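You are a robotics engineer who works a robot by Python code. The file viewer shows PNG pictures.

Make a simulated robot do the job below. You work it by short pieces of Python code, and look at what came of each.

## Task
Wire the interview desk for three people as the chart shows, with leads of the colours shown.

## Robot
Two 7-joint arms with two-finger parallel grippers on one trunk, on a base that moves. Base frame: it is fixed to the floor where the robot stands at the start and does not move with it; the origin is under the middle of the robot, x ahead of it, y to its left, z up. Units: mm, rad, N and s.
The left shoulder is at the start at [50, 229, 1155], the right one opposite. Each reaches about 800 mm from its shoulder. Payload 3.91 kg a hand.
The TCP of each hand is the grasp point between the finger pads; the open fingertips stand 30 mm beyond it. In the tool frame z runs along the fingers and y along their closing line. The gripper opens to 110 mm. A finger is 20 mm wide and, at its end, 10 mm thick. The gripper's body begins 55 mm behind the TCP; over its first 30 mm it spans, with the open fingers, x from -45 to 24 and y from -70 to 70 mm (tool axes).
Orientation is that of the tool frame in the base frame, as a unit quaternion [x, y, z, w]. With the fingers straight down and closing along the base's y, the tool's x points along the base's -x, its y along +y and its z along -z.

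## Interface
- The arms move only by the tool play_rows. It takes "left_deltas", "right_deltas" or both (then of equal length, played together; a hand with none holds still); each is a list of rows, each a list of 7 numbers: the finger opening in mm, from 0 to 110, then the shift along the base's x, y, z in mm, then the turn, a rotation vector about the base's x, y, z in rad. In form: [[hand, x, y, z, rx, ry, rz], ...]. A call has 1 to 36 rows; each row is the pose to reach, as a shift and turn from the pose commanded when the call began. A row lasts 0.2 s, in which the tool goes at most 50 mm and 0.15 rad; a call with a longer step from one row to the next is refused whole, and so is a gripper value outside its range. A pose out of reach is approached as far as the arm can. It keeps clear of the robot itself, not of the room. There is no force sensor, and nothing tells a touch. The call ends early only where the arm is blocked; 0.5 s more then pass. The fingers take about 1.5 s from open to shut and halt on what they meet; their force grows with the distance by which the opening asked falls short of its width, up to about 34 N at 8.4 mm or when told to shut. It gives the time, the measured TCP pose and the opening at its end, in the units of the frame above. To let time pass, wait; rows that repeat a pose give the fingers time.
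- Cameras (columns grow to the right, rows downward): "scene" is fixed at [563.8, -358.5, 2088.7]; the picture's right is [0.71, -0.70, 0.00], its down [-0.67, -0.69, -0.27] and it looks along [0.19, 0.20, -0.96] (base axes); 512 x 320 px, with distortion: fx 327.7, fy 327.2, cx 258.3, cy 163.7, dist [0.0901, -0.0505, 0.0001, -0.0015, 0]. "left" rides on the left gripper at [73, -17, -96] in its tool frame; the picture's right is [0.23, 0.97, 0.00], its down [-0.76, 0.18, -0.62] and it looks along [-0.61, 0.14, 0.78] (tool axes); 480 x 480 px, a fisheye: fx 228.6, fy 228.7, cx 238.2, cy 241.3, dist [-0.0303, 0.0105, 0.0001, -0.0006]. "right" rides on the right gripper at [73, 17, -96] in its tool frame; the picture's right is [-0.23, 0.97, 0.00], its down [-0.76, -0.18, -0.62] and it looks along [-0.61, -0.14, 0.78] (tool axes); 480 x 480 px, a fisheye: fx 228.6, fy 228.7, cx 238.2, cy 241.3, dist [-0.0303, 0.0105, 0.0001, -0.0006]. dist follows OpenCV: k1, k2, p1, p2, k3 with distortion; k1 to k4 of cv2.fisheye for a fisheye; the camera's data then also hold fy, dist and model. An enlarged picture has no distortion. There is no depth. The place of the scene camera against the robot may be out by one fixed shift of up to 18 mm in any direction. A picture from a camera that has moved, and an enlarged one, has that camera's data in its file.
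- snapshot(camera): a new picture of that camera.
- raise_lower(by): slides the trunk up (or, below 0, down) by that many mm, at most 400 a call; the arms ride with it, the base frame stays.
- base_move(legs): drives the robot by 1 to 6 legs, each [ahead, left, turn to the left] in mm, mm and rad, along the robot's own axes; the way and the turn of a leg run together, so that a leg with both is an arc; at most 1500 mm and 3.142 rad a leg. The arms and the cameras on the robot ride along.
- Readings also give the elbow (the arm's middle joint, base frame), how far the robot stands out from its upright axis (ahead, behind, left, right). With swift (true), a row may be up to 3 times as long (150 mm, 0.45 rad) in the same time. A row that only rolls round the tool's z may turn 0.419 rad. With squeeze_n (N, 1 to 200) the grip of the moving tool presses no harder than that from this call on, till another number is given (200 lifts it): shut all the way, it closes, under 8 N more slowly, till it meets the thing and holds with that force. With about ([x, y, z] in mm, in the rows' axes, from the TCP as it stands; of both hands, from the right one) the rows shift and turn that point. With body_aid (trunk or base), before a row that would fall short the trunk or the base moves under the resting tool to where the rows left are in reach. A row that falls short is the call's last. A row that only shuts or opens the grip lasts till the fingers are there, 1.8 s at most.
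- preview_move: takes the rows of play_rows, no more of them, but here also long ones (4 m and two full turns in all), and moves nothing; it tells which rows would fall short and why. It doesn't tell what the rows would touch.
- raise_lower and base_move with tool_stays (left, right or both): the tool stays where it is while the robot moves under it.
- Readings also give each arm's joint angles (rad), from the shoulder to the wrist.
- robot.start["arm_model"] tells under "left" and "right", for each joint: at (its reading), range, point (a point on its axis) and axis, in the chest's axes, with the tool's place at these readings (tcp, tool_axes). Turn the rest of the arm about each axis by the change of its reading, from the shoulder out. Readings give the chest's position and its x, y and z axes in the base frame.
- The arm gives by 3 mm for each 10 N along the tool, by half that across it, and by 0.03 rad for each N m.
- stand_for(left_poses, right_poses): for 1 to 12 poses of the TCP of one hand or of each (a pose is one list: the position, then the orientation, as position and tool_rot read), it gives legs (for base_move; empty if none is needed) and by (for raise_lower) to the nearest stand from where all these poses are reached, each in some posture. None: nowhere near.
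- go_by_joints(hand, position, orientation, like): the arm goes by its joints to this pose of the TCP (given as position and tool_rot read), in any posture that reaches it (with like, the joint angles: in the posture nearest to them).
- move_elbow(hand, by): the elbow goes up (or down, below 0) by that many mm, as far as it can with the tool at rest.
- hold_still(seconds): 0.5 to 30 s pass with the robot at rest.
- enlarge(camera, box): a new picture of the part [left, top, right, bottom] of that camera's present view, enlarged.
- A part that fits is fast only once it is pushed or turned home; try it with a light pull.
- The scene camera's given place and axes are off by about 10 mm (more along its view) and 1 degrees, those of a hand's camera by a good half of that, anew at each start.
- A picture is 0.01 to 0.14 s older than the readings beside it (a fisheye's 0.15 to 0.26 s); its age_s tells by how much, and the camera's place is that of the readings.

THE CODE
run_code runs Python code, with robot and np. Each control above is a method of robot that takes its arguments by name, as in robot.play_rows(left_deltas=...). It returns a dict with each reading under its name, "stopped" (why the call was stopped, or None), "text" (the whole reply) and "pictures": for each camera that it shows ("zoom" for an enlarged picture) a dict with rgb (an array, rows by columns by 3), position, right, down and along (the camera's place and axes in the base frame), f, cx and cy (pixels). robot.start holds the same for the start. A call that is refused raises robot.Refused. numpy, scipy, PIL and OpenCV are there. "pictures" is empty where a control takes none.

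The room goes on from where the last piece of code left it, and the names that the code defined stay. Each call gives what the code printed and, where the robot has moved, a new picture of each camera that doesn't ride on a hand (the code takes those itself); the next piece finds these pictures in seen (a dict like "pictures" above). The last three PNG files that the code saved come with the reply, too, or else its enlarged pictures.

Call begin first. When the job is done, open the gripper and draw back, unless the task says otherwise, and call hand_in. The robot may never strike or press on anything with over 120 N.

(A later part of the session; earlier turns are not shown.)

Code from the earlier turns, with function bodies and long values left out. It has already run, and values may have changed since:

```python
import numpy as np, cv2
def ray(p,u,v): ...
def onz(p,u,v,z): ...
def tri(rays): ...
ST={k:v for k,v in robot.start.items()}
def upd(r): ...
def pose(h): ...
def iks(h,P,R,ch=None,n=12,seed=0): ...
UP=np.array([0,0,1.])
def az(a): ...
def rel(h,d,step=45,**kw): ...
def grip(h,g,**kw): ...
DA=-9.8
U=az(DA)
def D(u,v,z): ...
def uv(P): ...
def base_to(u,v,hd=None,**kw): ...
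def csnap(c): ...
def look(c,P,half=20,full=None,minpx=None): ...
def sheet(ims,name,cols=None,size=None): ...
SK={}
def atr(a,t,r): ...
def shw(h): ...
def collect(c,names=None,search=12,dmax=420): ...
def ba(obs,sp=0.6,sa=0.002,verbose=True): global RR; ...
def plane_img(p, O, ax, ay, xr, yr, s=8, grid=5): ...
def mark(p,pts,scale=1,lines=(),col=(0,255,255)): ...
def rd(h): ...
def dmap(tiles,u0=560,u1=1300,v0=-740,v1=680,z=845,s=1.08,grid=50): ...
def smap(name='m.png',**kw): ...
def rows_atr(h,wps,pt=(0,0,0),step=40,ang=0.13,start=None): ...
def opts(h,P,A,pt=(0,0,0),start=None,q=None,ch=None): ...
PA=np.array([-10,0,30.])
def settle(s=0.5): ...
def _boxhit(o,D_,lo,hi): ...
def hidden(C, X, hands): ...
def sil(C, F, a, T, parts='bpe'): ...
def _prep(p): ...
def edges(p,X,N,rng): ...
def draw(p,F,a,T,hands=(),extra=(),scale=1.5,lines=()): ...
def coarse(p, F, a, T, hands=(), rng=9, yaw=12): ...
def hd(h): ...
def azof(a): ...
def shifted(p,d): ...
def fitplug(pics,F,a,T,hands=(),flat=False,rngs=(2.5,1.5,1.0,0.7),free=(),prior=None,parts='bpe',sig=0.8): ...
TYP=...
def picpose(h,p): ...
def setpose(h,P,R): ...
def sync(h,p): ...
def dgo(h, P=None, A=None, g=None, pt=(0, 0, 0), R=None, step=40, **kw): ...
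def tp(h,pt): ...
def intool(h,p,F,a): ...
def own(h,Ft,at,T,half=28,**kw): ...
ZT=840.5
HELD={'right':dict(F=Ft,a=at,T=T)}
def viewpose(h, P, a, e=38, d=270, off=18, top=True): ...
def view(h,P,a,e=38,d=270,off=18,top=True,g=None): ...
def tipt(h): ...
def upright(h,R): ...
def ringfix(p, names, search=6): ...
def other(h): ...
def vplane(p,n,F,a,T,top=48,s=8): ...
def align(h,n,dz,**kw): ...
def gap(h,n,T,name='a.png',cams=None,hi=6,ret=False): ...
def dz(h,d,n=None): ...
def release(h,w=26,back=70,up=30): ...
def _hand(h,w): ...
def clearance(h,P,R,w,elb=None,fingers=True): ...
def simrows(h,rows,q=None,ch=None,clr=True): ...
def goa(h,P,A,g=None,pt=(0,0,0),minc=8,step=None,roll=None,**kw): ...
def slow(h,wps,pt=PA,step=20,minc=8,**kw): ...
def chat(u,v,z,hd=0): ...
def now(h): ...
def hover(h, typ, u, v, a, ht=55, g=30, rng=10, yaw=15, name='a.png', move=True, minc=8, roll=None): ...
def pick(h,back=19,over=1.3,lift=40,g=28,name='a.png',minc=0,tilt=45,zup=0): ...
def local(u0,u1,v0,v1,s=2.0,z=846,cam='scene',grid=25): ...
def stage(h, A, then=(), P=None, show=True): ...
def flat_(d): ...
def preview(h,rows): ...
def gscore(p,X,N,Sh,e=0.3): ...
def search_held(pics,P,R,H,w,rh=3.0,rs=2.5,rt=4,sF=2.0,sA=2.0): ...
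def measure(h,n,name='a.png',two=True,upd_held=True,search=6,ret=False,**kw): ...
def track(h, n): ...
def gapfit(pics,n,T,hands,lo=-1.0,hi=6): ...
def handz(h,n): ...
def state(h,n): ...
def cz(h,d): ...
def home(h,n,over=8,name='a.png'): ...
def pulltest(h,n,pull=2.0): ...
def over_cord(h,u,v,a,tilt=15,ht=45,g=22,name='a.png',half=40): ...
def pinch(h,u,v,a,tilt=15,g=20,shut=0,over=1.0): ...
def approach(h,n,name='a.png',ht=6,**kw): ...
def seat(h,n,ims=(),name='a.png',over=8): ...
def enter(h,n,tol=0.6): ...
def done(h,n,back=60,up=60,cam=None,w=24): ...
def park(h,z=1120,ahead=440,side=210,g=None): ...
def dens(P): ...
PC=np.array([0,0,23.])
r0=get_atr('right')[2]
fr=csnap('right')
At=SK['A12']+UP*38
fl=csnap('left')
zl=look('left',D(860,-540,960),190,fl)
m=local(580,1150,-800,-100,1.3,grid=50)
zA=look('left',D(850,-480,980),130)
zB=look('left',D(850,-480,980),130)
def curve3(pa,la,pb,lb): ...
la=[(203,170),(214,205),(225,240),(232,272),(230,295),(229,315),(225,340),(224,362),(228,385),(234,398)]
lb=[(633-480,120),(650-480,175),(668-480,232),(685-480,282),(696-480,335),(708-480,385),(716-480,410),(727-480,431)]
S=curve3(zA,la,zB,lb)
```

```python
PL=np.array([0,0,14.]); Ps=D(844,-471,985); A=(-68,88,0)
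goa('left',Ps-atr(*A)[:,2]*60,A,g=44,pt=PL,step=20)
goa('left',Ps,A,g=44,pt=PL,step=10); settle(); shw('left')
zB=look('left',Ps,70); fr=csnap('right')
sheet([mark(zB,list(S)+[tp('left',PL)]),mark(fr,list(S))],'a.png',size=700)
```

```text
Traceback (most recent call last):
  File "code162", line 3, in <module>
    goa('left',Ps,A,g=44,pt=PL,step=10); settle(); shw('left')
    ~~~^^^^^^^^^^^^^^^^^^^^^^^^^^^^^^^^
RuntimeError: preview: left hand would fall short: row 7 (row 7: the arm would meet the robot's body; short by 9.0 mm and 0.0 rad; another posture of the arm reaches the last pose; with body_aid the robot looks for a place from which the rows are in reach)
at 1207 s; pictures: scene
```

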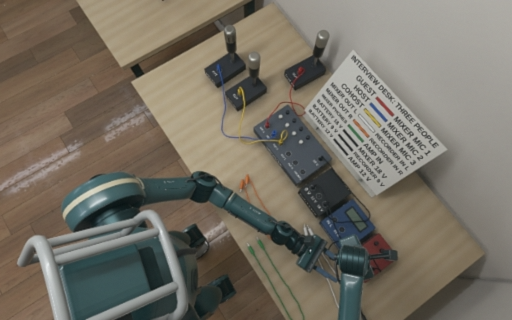

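```python
shw('left')
upd(robot.move_elbow(hand='left',by=90)); shw('left')
goa('left',Ps,A,g=44,pt=PL,step=10); settle(); shw('left')
zB=look('left',Ps,70); fr=csnap('right')
sheet([mark(zB,list(S)+[tp('left',PL)]),mark(fr,list(S))],'a.png',size=700)
```

```text
left uvz [ 814.7 -402.4  988.8] atr [-67.8  88.2   0.2] g 44.5 q [0.74, -0.108, -1.264, 1.133, -0.297, 0.045, -2.182] elb [ 607.   39. 1026.]
left uvz [ 815.  -402.9  988.4] atr [-67.8  88.2   0.2] g 44.5 q [0.766, -0.101, -1.304, 1.129, 0.346, 0.047, -2.782] elb [ 613.   43. 1033.]
left uvz [ 840.7 -458.4  986.9] atr [-68.   88.   -0.1] g 44.5 q [0.923, -0.354, -1.456, 0.677, 0.525, 0.239, -2.763] elb [ 626.  -33. 1082.]
at 1211 s; pictures: scene, a.png
```

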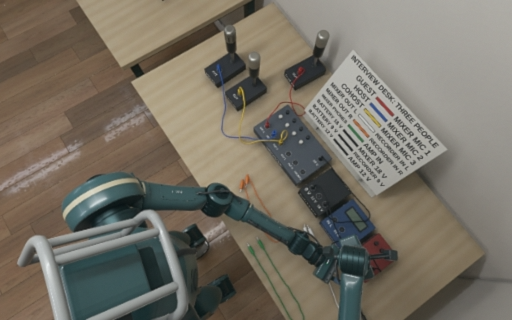

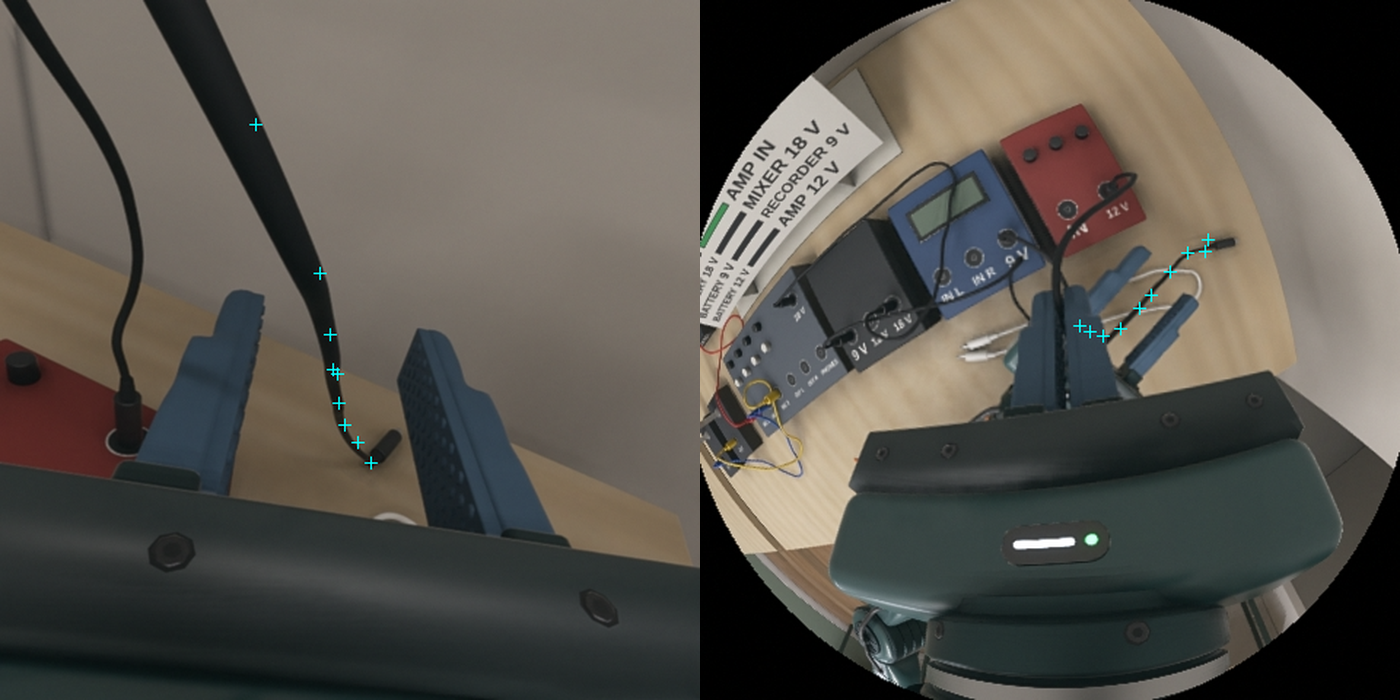

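```python
w=grip('left',1); print(w); settle()
z1=look('left',Ps,60)
if w>1.8:
    grip('right',24); settle(); rel('right',D(0,-30,70),step=15); settle()
zB=csnap('left'); fr=csnap('right')
sheet([z1,zB,fr],'a.png',size=520)
```

```text
2.6
at 1216 s; pictures: scene, a.png
```

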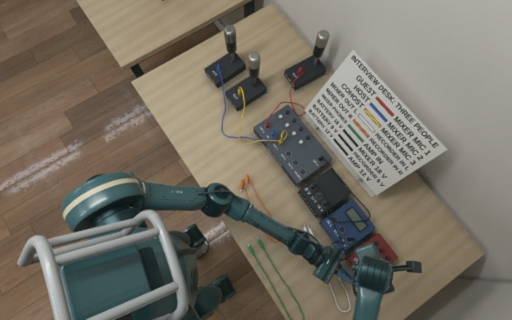

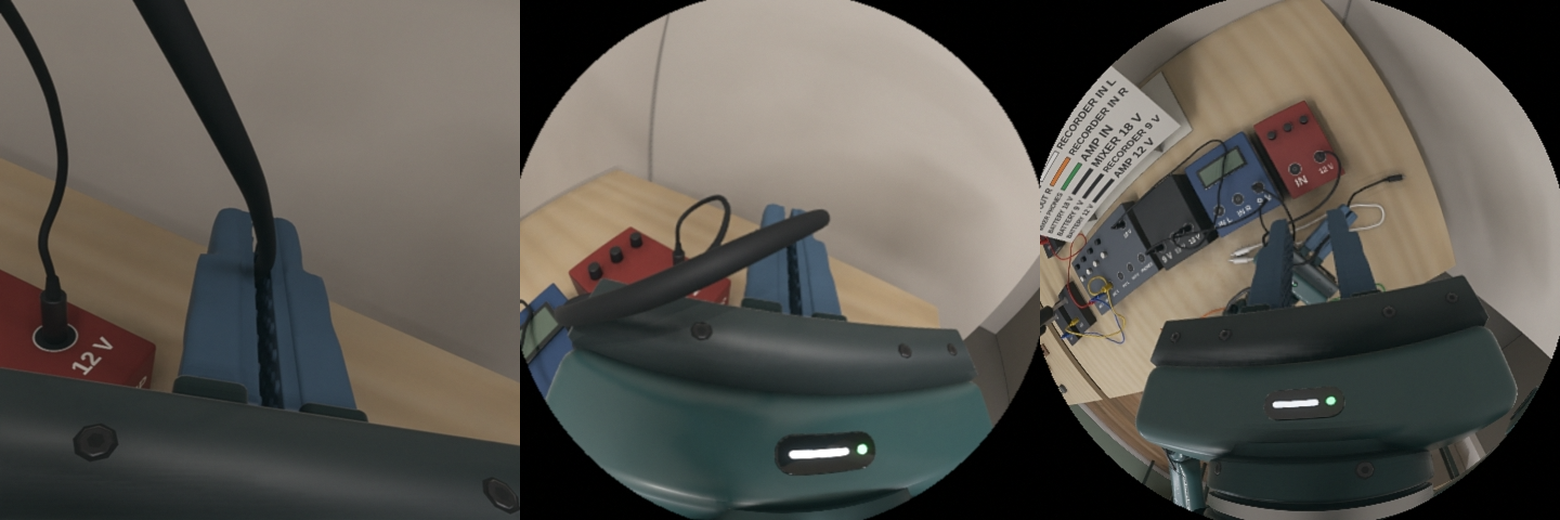

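```python
goa('right',D(790,-600,1170),(-15,40,0),g=30,step=30); shw('right')
slow('left',[((835,-455,1090),(-68,85,0)),((800,-385,1150),(-68,80,0))],pt=PL,step=7); settle(2); shw('left')
goa('right',D(720,-540,1010),(40,70,0),g=30,step=30); settle(1); shw('right')
fr=csnap('right'); zr=look('right',D(800,-385,1020),150,fr); fl=csnap('left')
sheet([zr,fl],'a.png',size=750)
```

```text
right uvz [ 788.  -601.8 1169.8] atr [-15.   39.9  -0.3] g 29.6 q [1.276, 1.611, -1.059, 2.033, -1.904, 1.22, 0.714] elb [ 394. -673. 1258.]
left uvz [ 795.9 -373.9 1150.4] atr [-68.1  79.9  -0.1] g 2.7 q [1.143, 0.065, -1.33, 1.639, 0.49, -0.494, -2.489] elb [ 681.   95. 1127.]
right uvz [ 721.1 -537.3 1008.2] atr [39.8 70.3 -0. ] g 29.6 q [2.061, 1.941, -2.491, 1.894, -0.4, 0.578, -1.721] elb [ 305. -657. 1187.]
at 1231 s; pictures: scene, a.png
```

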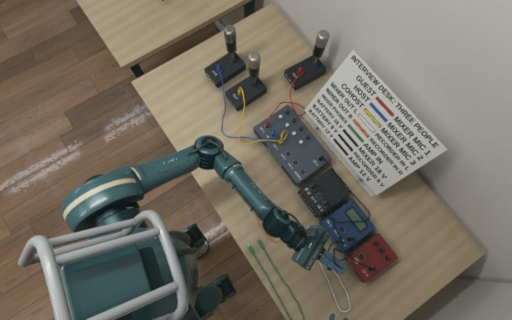

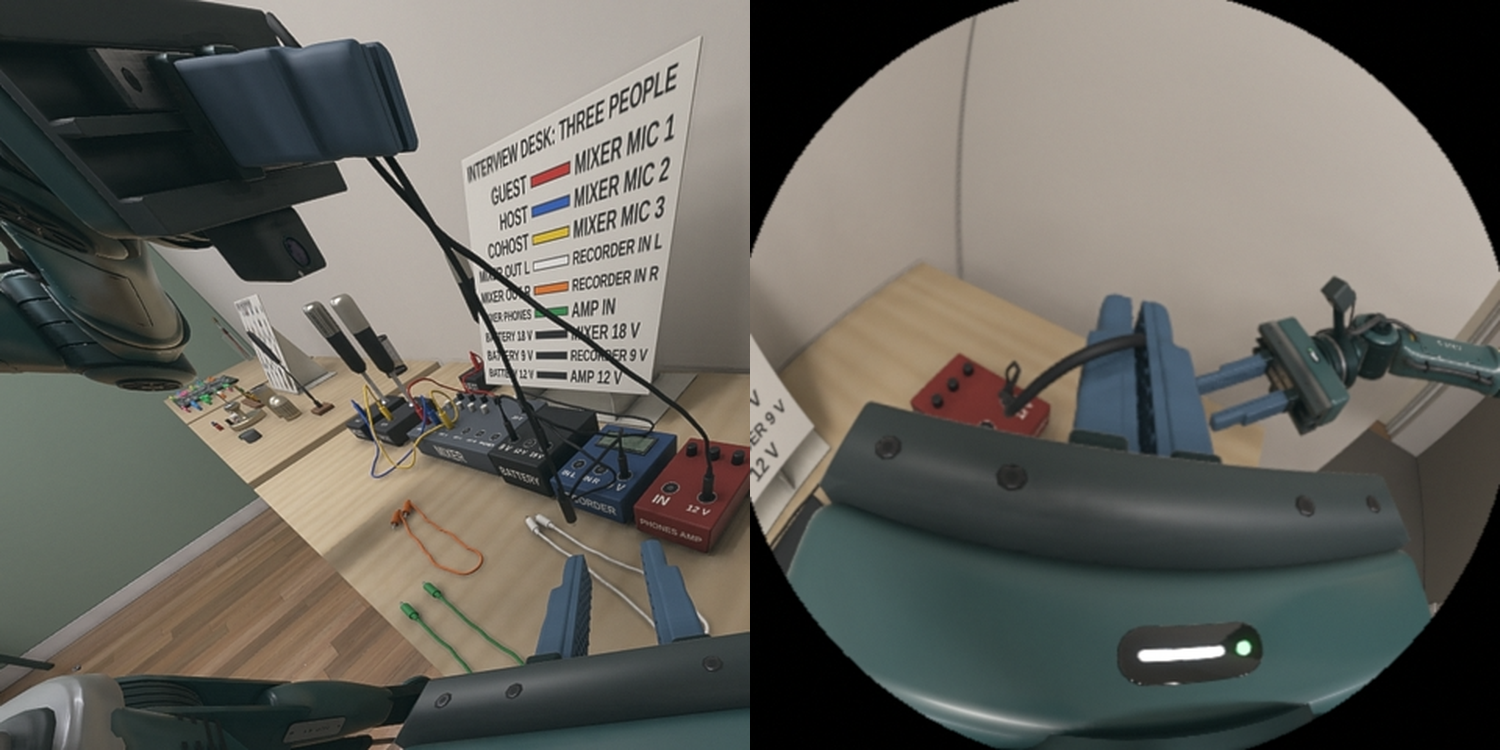

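```python
goa('right',D(715,-490,1010),(25,45,180),g=30,step=30); settle(1); shw('right'); print(now('right'))
Pg=D(800,-395,950)
z1=look('right',Pg,50); settle(0.7); z1b=look('right',Pg,50)
goa('right',D(730,-400,985),(12,45,180),g=30,step=30); settle(1); shw('right')
z2=look('right',Pg,50)
sheet([mark(z1,[Pg]),mark(z1b,[Pg]),mark(z2,[Pg])],'a.png')
```

```text
right uvz [ 715.7 -489.2 1008.4] atr [ 25.   44.8 179.9] g 29.6 q [1.506, 1.791, -1.92, 2.276, -1.955, 0.473, -2.983] elb [ 335. -668. 1244.]
[(70, 'rwall'), (163, 'desk'), (176, 'amp')]
right uvz [ 728.9 -401.   985.5] atr [ 11.9  44.9 180. ] g 29.6 q [1.443, 1.428, -1.998, 2.436, -2.827, 0.846, -1.843] elb [ 448. -668. 1226.]
at 1244 s; pictures: scene, a.png
```

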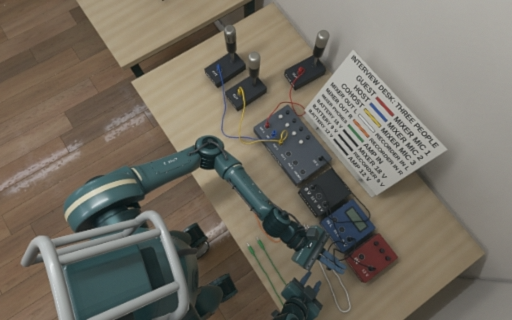

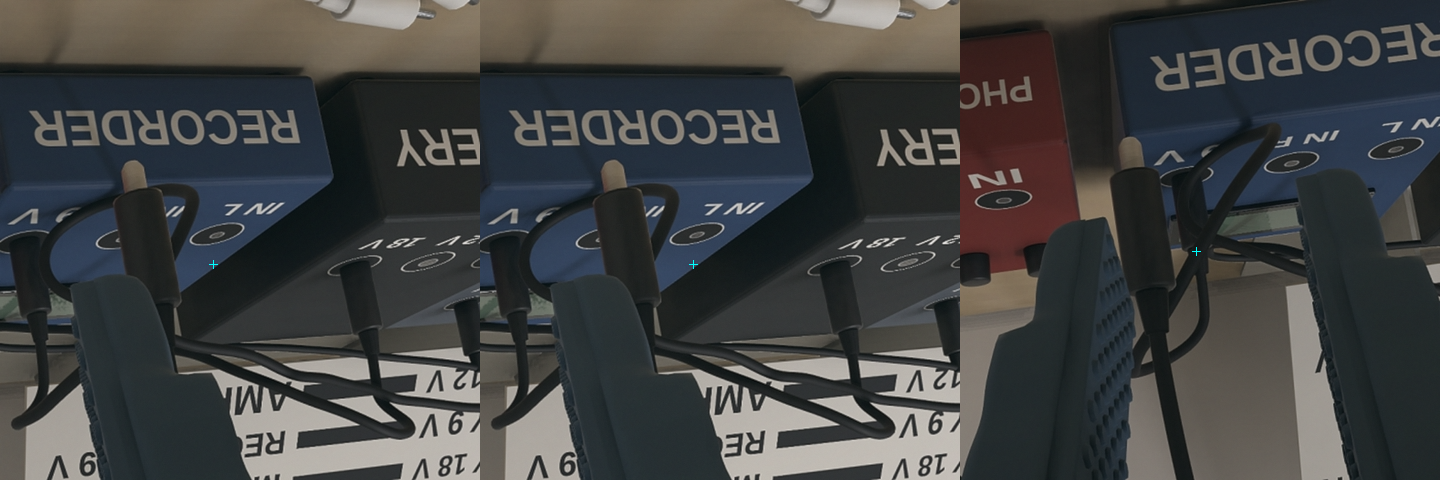

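```python
T=TYP['dc']; print(T)
tip,e1=tri([ray(z1b,612-480,163),ray(z2,1130-960,140)]); top,e2=tri([ray(z1b,640-480,297),ray(z2,1150-960,283)])
print(uv(tip),e1,uv(top),e2,np.linalg.norm(tip-top))
a=(tip-top)/np.linalg.norm(tip-top); F=tip-a*T['Lp']
F,a,_,info=fitplug([z1b,z2],F,a,T,[],sig=0.1); print(uv(F),np.degrees(uv(a)[:2]),info)
sheet([draw(z1b,F,a,T,[],scale=1.5),draw(z2,F,a,T,[],scale=1.5)],'a.png')
```

```text
{'rb': 5.85, 'Lb': 28.0, 'rp': 2.75, 'Lp': 9.5}
[ 810.15 -405.06  918.84] [0.5, 0.5] [ 807.97 -405.74  954.04] [0.34, 0.34] 35.27289044202515
[ 810.1  -405.55  927.89] [-0.64  0.17] {'n': [62, 64], 'good': 112, 'sh': array([[ 0.  ,  0.  ,  0.  ],
       [-0.  ,  0.03,  0.91]])}
at 1244 s; pictures: a.png
```

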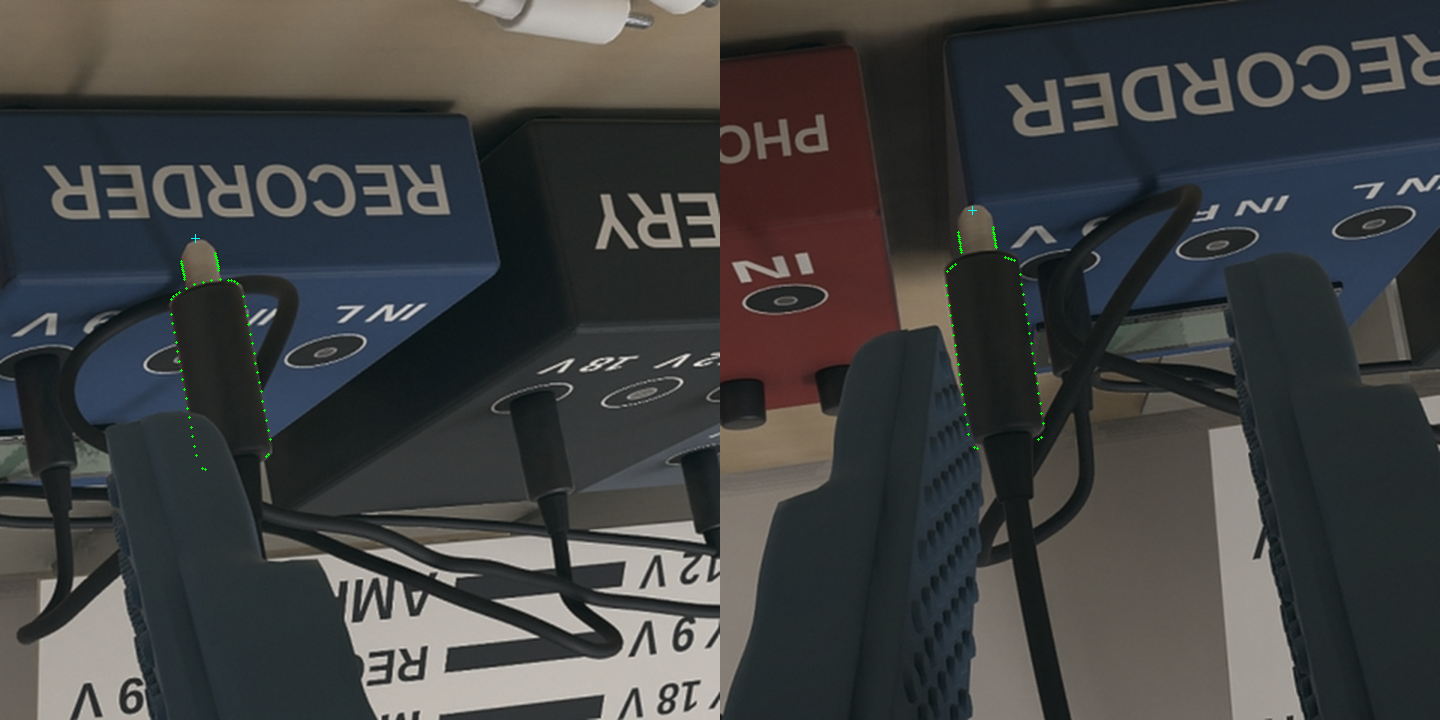

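```python
Ft=np.array([8.1,0,40.1]); A=(8,45,180)
F=F-UP*0.45
goa('right',F-az(8+DA)*30,A,g=30,pt=Ft,step=15); settle()
z3=look('right',F+UP*10,32); sync('right',z3)
F3,a3,_,info=fitplug([z3,z1b],F,a,T,[hd('right')],sig=0.5); print(uv(F3),np.degrees(uv(a3)[:2]),info)
dgo('right',F3,A,pt=Ft,step=6); settle()
z4=look('right',F+UP*10,30); sync('right',z4)
F4,a4,_,info=fitplug([z4,z1b],F3,a3,T,[hd('right')],sig=0.5); P,R=pose('right'); print(uv(F4),np.degrees(uv(a4)[:2]),info,R.T@(F4-P),R.T@a4)
sheet([draw(z3,F3,a3,T,[],scale=1.5),draw(z4,F4,a4,T,[],scale=1.5)],'a.png')
```

```text
[ 805.29 -405.68  927.37] [-2.68  0.36] {'n': [62, 4], 'good': 55, 'sh': array([[ 0.  ,  0.  ,  0.  ],
       [ 0.07, -0.19, -0.01]])}
[ 809.98 -406.01  927.12] [0.1  0.17] {'n': [64, 43], 'good': 100, 'sh': array([[ 0.  ,  0.  ,  0.  ],
       [-0.06, -0.33, -0.82]])} [ 5.79 -3.48 43.38] [0.71 0.   0.71]
at 1248 s; pictures: scene, a.png
```

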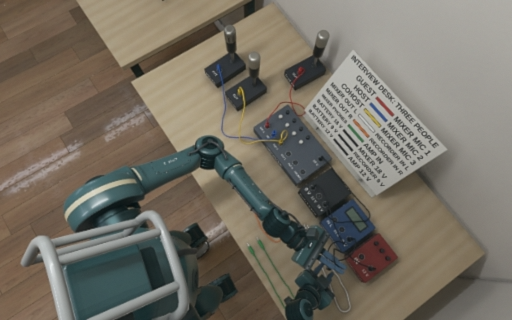

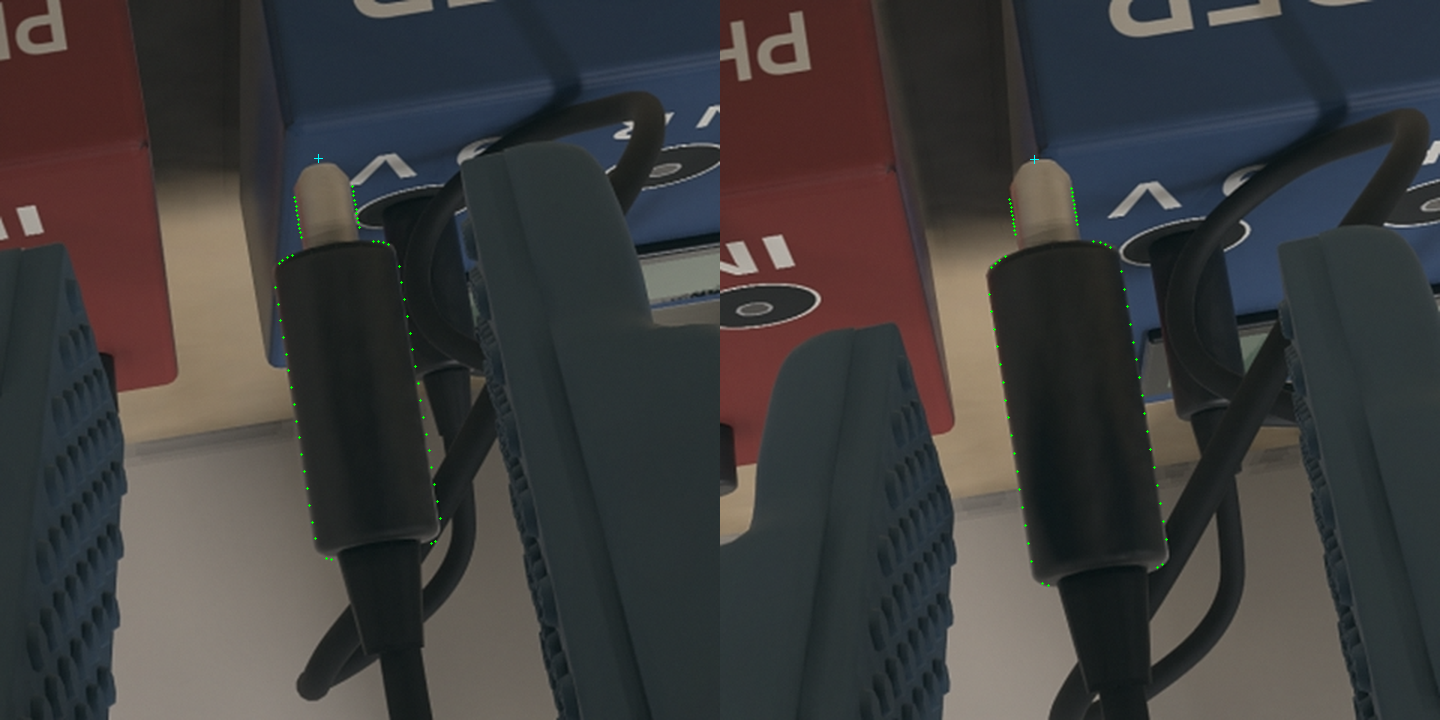

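```python
dgo('right',F4,A,pt=Ft,step=3); settle(); print(uv(tp('right',Ft)))
z5=look('right',F+UP*10,30); sync('right',z5); print(uv(tp('right',Ft)))
F5,a5,_,info=fitplug([z5,z1b],F4,a4,T,[hd('right')],sig=0.5); P,R=pose('right'); print(uv(F5),np.degrees(uv(a5)[:2]),info,R.T@(F5-P),R.T@a5)
sheet([draw(z5,F5,a5,T,[],scale=1.5)],'a.png')
```

```text
[ 809.47 -404.47  926.69]
[ 809.11 -404.97  926.97]
[ 809.62 -404.77  927.39] [-0.81  0.21] {'n': [64, 51], 'good': 110, 'sh': array([[ 0.  ,  0.  ,  0.  ],
       [-0.56,  0.8 , -0.33]])} [ 7.43  0.13 40.18] [0.72 0.   0.7 ]
at 1249 s; pictures: scene, a.png
```

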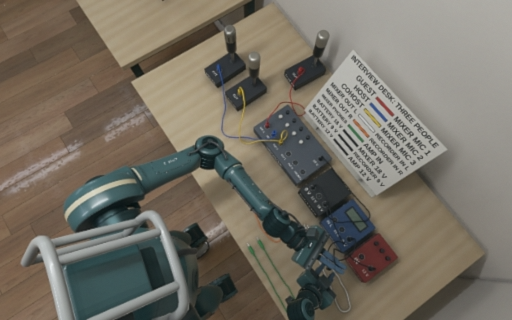

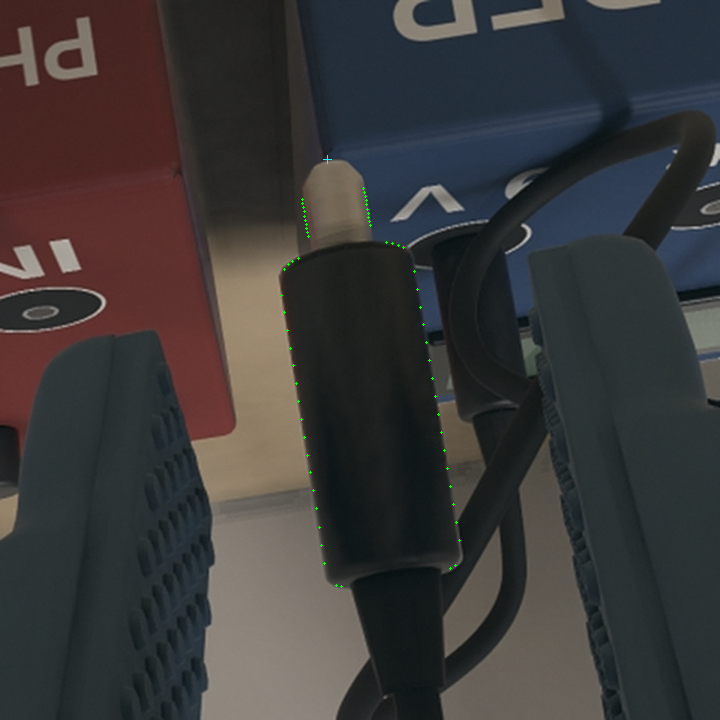

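```python
w=grip('right',0); settle(); print(w,ST['right_grip_width'])
HELD['right']=dict(F=np.array([7.6,0,40.2]),a=np.array([.712,0,.702]),T=T)
im=inhand('right')
rel('right',D(0,0,60),step=12)
slow('left',[((870,-345,1130),(-60,70,0))],pt=PL,step=12); settle()
grip('left',30); settle(); rel('left',D(-30,110,30),step=20); settle(1)
fl=csnap('left'); zl=look('left',D(860,-420,980),150,fl)
sheet([im,zl],'a.png',size=700)
```

```text
9.9 9.9
in hand [ 7.5  0.  40.1] [ 0.  -0.1  0.   0.   0. ] 64
at 1259 s; pictures: scene, a.png
```

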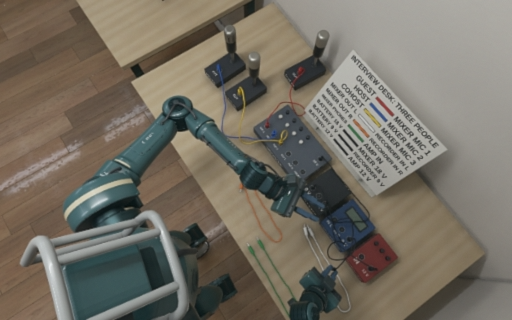

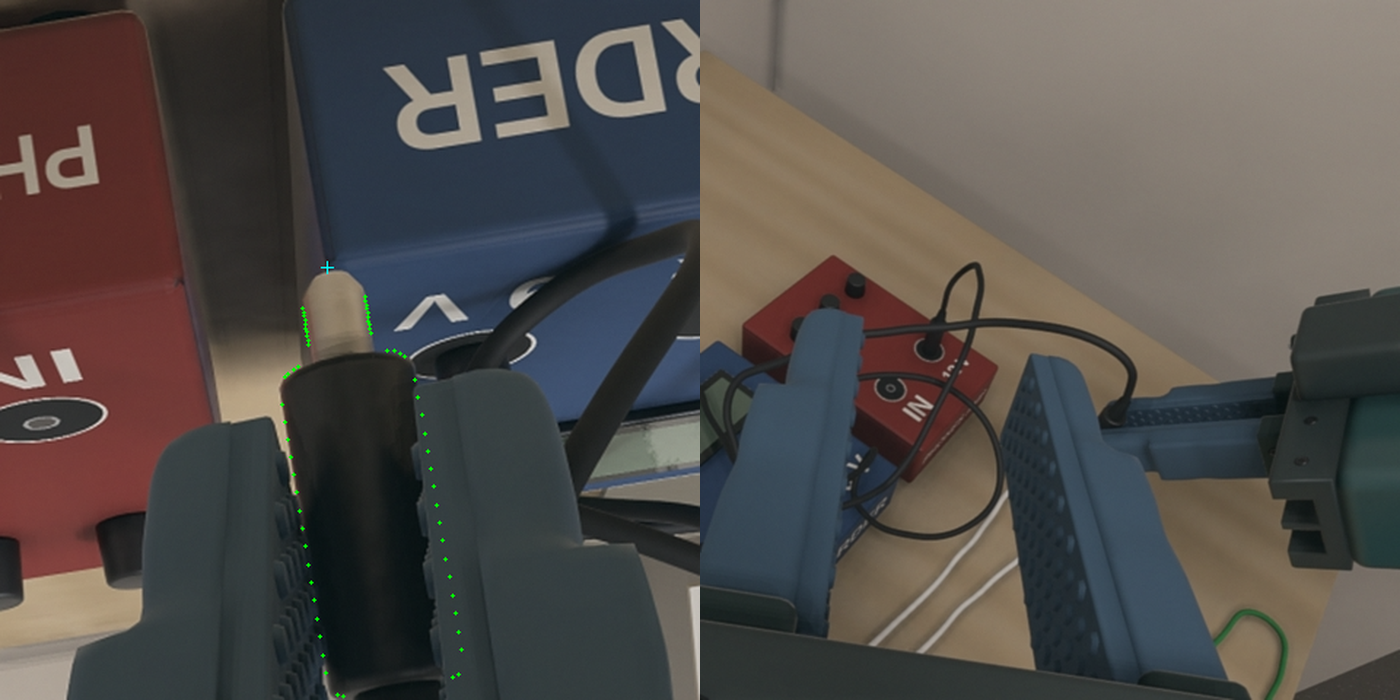

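```python
n='B12'; h='right'
view('left',SK[n]+UP*15,-60,38,290,g=20); shw('left')
goa(h,SK[n]+UP*120-U*50,(5,45,180),pt=PA,step=20)
goa(h,SK[n]+UP*32,(5,45,180),pt=tipt(h),step=12); settle(); shw(h); print(now(h))
sheet([look('left',SK[n]+UP*30,110),look('right',SK[n]+UP*15,60)],'a.png',size=720)
```

```text
left uvz [851.2 -67.6 994.7] atr [-59.8  72.1   0.2] g 19.8 q [1.203, 0.88, -1.712, 1.812, 0.686, 0.04, -2.615] elb [ 598.  320. 1163.]
right uvz [ 920.5 -199.9  972.9] atr [  5.  45. 180.] g 9.9 q [1.393, 0.442, -1.731, 1.663, -2.553, 1.124, -1.712] elb [ 676. -481. 1176.]
[(49, 'batt'), (84, 'rec'), (87, 'mixer')]
at 1266 s; pictures: scene, a.png
```

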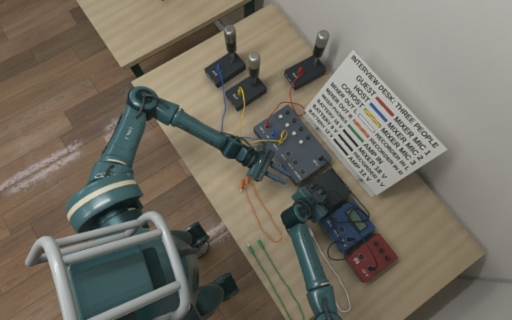

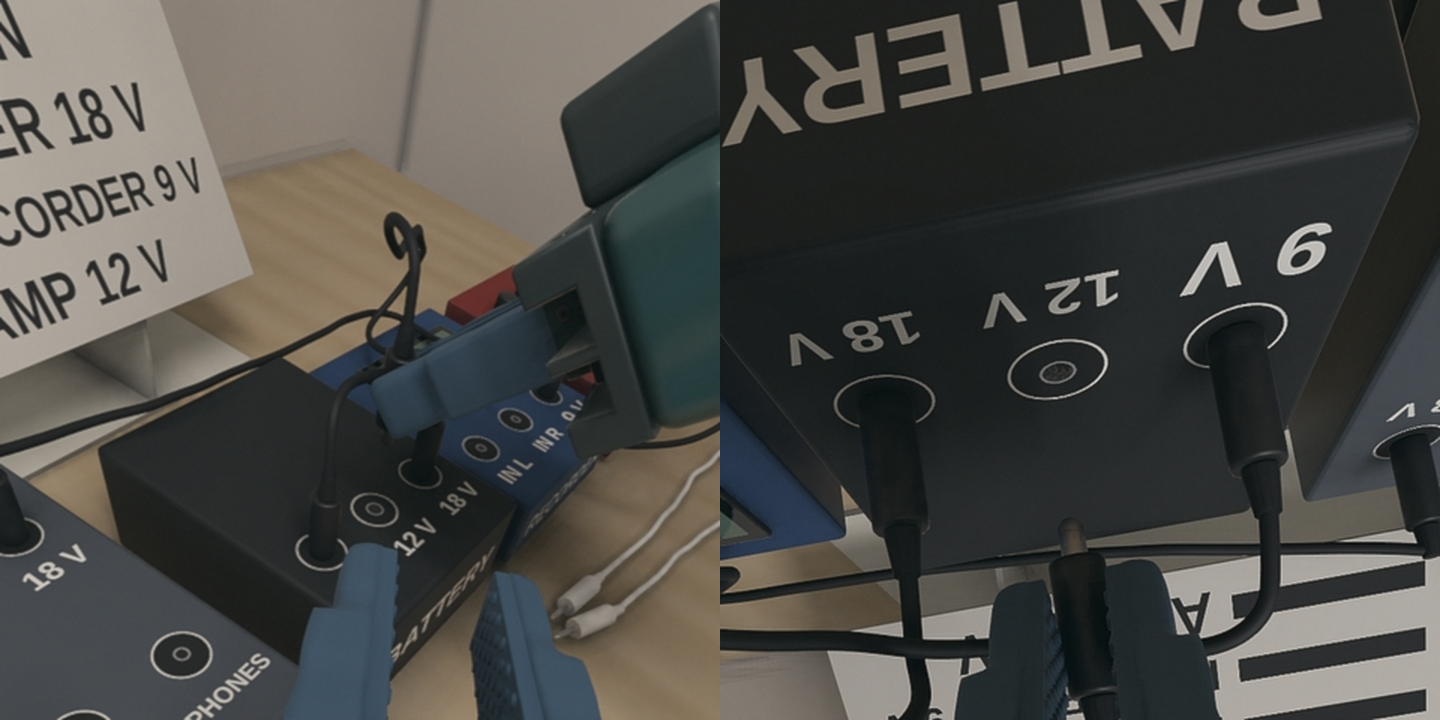

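```python
ims=approach(h,n,'a.png',rt=0)
```

```text
B12 tip [ 1.9   0.46 13.11] lean [0.1 0.1] Ft [ 6.8 -0.1 41.2] h,s,y,th,ph [-1.2  0.2 -0.1  0.   0. ] 93 [(array([-0.8,  0.4,  0.5]), [('B12', 90, 0.02)]), (array([ 0.9,  1.7, -0.7]), [('B12', 90, 0.01)])]
at 1267 s; pictures: scene, a.png
```

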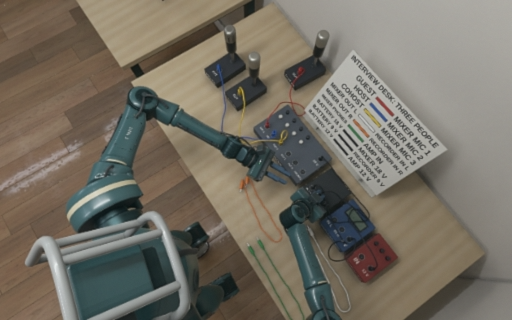

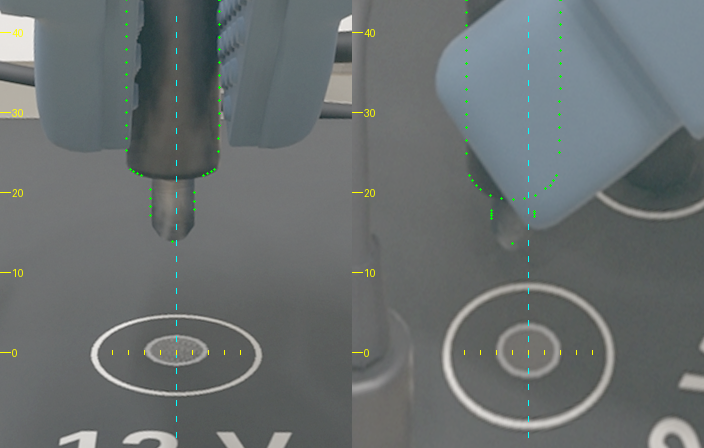

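```python
ok=seat(h,n,ims,name='a.png')
```

```text
B12 tip [-0.12  0.21  2.45] lean [0. 0.] Ft [ 6.8 -0.1 41.1] h,s,y,th,ph [ 0.  -0.1 -0.1  0.   0. ] 60 [(array([-0.9,  1.5,  0.9]), [('B12', 83, 0.02)])]
B12 tip [-0.13  0.05 -3.67] lean [0.4 0. ] Ft [ 6.8 -0.1 41.2] h,s,y,th,ph [ 0.   0.  -0.1  0.   0. ] 56 [(array([-0.6,  0.2, -0.6]), [('B12', 82, 0.03)])]
entered -3.7
B12 cmd -5.0 hand -0.3 gap -0.6
B12 cmd -8.0 hand -0.4 gap -0.05
B12 cmd 1.6 hand -0.3 gap 0.65
pull ok True
at 1276 s; pictures: scene, a.png
```

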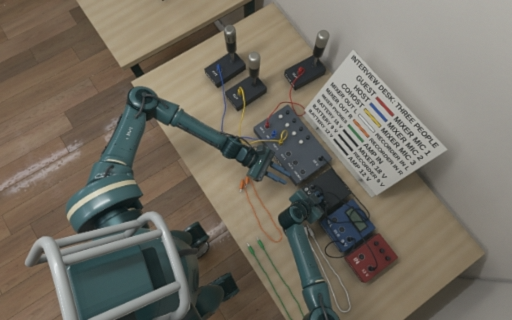

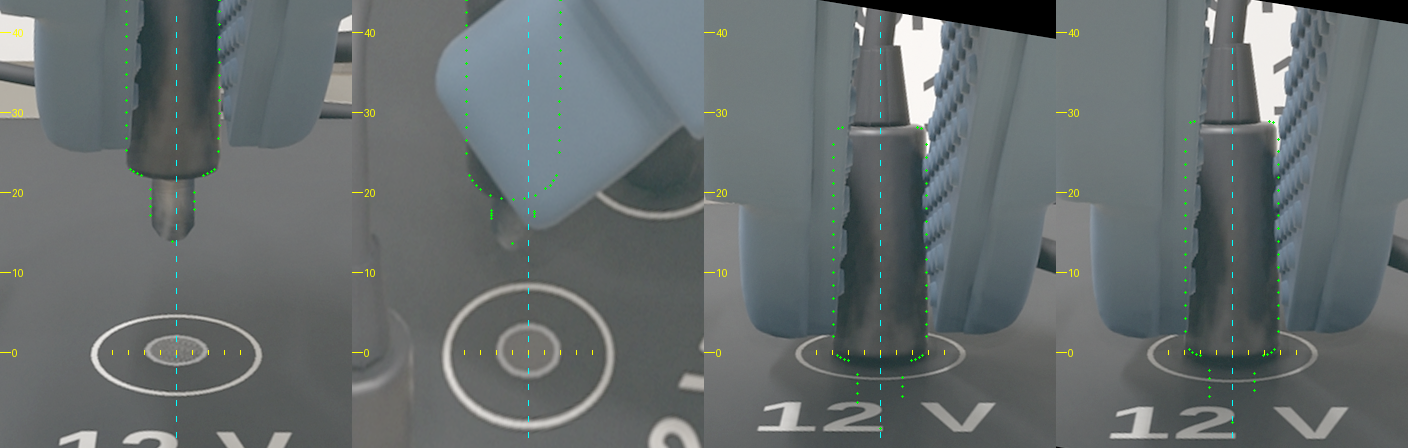

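```python
im=done(h,n,back=70,up=70,w=20); im.save('b.png')
zl=look('left',D(940,-330,930),160)
goa('right',D(760,-620,1080),(10,45,180),step=35); goa('left',D(780,60,1060),(-50,60,0),step=35)
m=local(580,1150,-750,100,1.6,grid=50); m.save('m.png'); sheet([im,zl],'b.png',size=600)
```

```text
B12 after release (-0.3, [-0.3]) [-0.9  0.1 -0.7]
at 1293 s; pictures: scene, m.png, b.png
```

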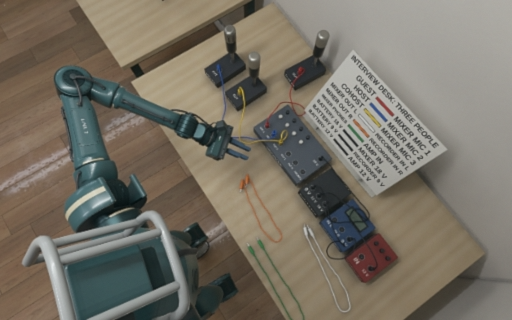

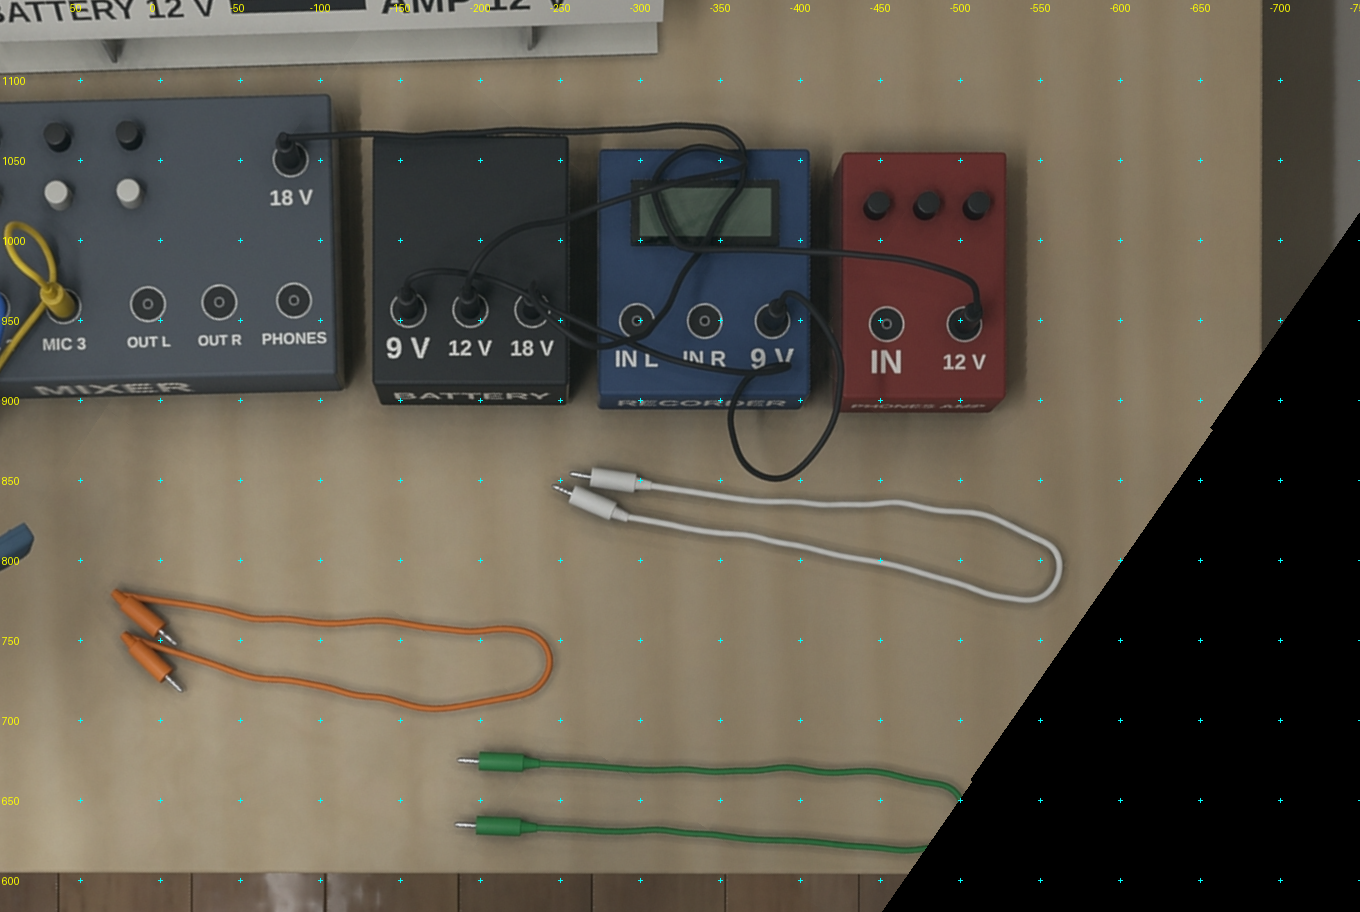

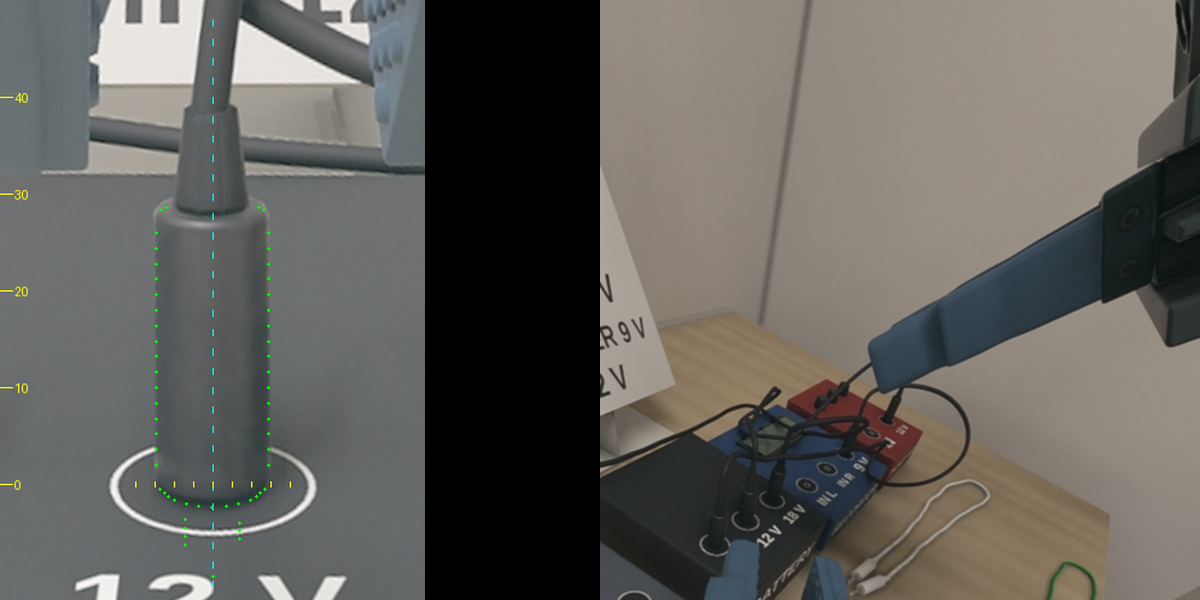

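```python
shw('right'); shw('left')
for bu,bv in [(200,-132),(250,-132),(200,-50),(250,-50)]:
    ch=chat(bu,bv,1238)
    out=[]
    for P,A,pt in [(D(635,-216,ZT),(90,45,0),PA),(SK['AIN']+UP*5,(15,45,180),PA),(SK['PHONES']+UP*5,(15,45,180),PA)]:
        R=atr(*A); s=iks('right',P-R@pt,R,ch,n=8); out.append([(round(m,2),q.round(1).tolist()) for m,q,p in s[:1]])
    print(bu,bv,out)
```

```text
right uvz [ 757.6 -620.2 1078.2] atr [ 10.1  45.2 180. ] g 20.2 q [0.653, 1.911, -0.962, 1.986, -1.337, 0.428, 3.025] elb [ 343. -662. 1319.]
left uvz [ 778.    61.8 1062.1] atr [-50.1  60.   -0.1] g 19.8 q [2.122, 1.33, -2.494, 2.248, 1.272, -0.15, -2.974] elb [ 483.  393. 1269.]
200 -132 [[(0.9, [0.6, 0.7, -1.0, 1.6, 1.6, -1.0, 2.1])], [(0.62, [0.8, 0.2, 0.0, 0.8, 0.5, -0.9, -0.6])], []]
250 -132 [[(0.71, [0.5, 0.8, -1.0, 1.8, 1.5, -1.0, 2.2])], [(0.74, [0.6, 0.3, -0.1, 1.1, 0.6, -1.0, -0.4])], [(0.36, [1.1, -0.0, -1.3, 0.8, 0.5, -0.8, 0.8])]]
200 -50 [[(0.94, [0.8, 0.9, -1.3, 1.6, -1.2, 0.9, -1.3])], [(0.37, [1.3, 0.2, 1.9, 0.4, 2.3, 0.8, 1.8])], [(0.42, [1.3, 0.0, -1.9, 0.6, -2.0, 0.5, -2.5])]]
250 -50 [[(0.75, [0.6, 1.0, -1.2, 1.8, 1.8, -0.9, 1.9])], [(0.69, [0.7, 0.3, 0.3, 0.9, 0.5, -1.1, -0.8])], [(0.55, [0.9, 0.1, -1.0, 1.0, 0.4, -0.9, 0.6])]]
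at 1293 s; pictures: none, as the robot has not moved
```

```python
base_to(250,-132)
stage('right',(60,45,0),then=[(D(635,-218,ZT+55),(90,45,0),PA),(D(635,-218,ZT),(90,45,0),PA),(D(800,-400,1000),(15,45,180),PA),(SK['AIN']+UP*5,(15,45,180),PA)],P=D(700,-400,1060))
im=hover('right','mini',635,-212,90,g=26); shw('right'); print(now('right'))
```

```text
base at [ 250.8  -131.23 1239.6 ] [224.6, -164.9, -0.184]
[(-0.04, [0.6, 1.2, -0.6, 2.0, 1.7, -1.0, 2.5], -7), (-0.38, [1.1, 1.4, -1.2, 2.0, -1.2, 0.9, -0.7], -7), (-1.47, [-0.8, 1.9, 0.5, 2.0, 2.4, -0.5, 2.2], 16)]
right uvz [ 700.1 -400.3 1060.1] atr [59.7 44.8 -0.3] g 20.2 q [0.574, 1.236, -0.545, 1.965, 1.733, -1.047, 2.555] elb [ 367. -651. 1153.]
plug F [ 634.4 -197.1  846.4] az 87.5 [63] 56
right uvz [ 637.3 -232.4  923.1] atr [89.9 45.2  0.2] g 26.3 q [0.527, 0.796, -0.855, 1.909, 1.489, -1.087, 2.262] elb [ 419. -574. 1047.]
[(92, 'desk'), (164, 'rwall'), (191, 'rec')]
at 1302 s; pictures: scene, a.png
```

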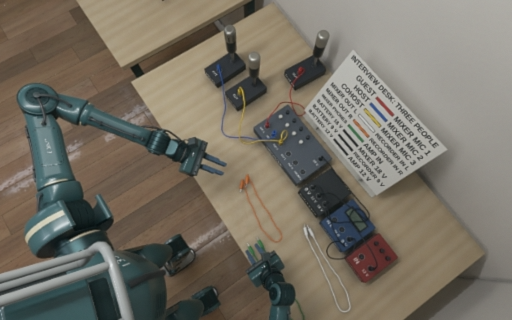

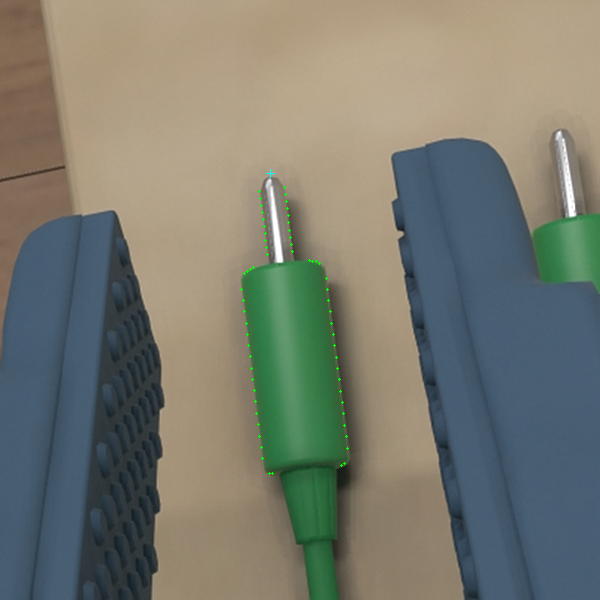

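```python
pick('right',g=24,back=20,name='a.png'); shw('right')
```

```text
low F [ 633.7 -197.5  846.4] az 87.4 [64] 55 z est [853.5 856.1 855.2]
width 10.2 10.2
in hand [ 7.7  0.  39.6] [ 0.  -0.7  0.   0.   0. ] 60
right uvz [ 630.5 -231.4  907.3] atr [87.7 44.9  0.6] g 10.2 q [0.49, 0.806, -0.88, 1.918, 1.44, -1.026, 2.297] elb [ 411. -575. 1048.]
at 1307 s; pictures: scene, a.png
```

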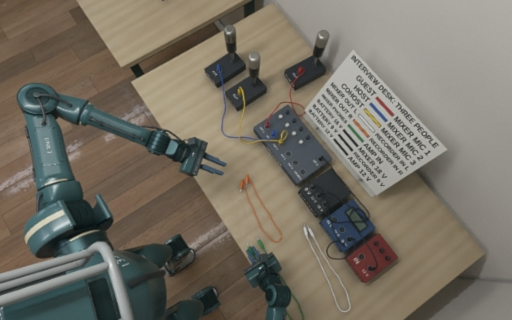

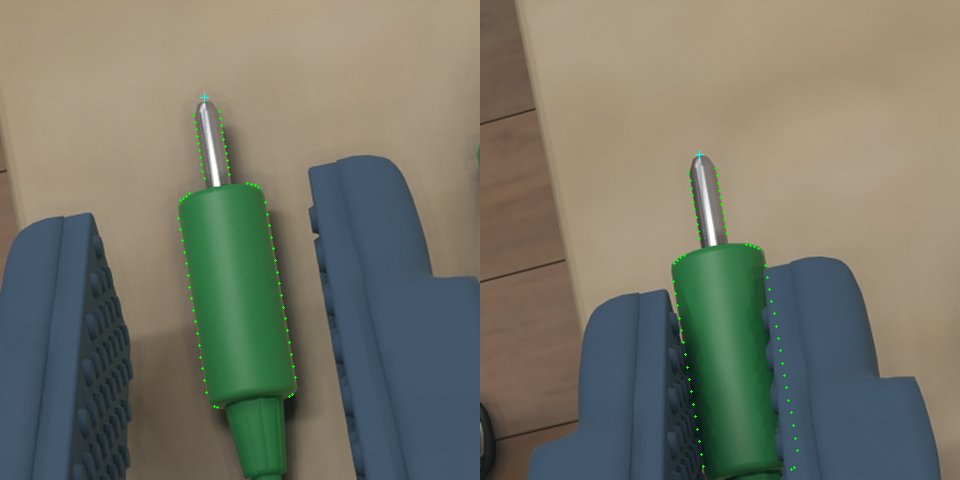

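```python
slow('right',[((690,-190,930),(85,45,0)),((770,-250,990),(60,45,0))],step=12); settle(); shw('right')
for o in opts('right',D(830,-380,1020),(15,45,180),PA): print(o[0],o[1])
local(560,1050,-700,100,1.4,grid=50).save('m.png')
```

```text
right uvz [ 764.3 -261.7 1017.3] atr [60.2 45.2 -0.2] g 10.2 q [0.77, 0.74, -0.773, 1.806, 1.293, -1.101, 2.805] elb [ 471. -564. 1078.]
-180 (0.0, 0.31, array([ 0.93,  1.  , -1.  ,  1.9 ,  0.85, -1.01,  0.6 ]), array([ 445., -616., 1139.]), 0.12, (122, 'rwall'))
180 (61.6, 0.03, array([ 0.7 , -0.37,  0.65,  1.74,  0.11, -1.93,  2.93]), array([ 499., -263., 1024.]), 0.35, (137, 'batt'))
at 1312 s; pictures: scene, m.png
```

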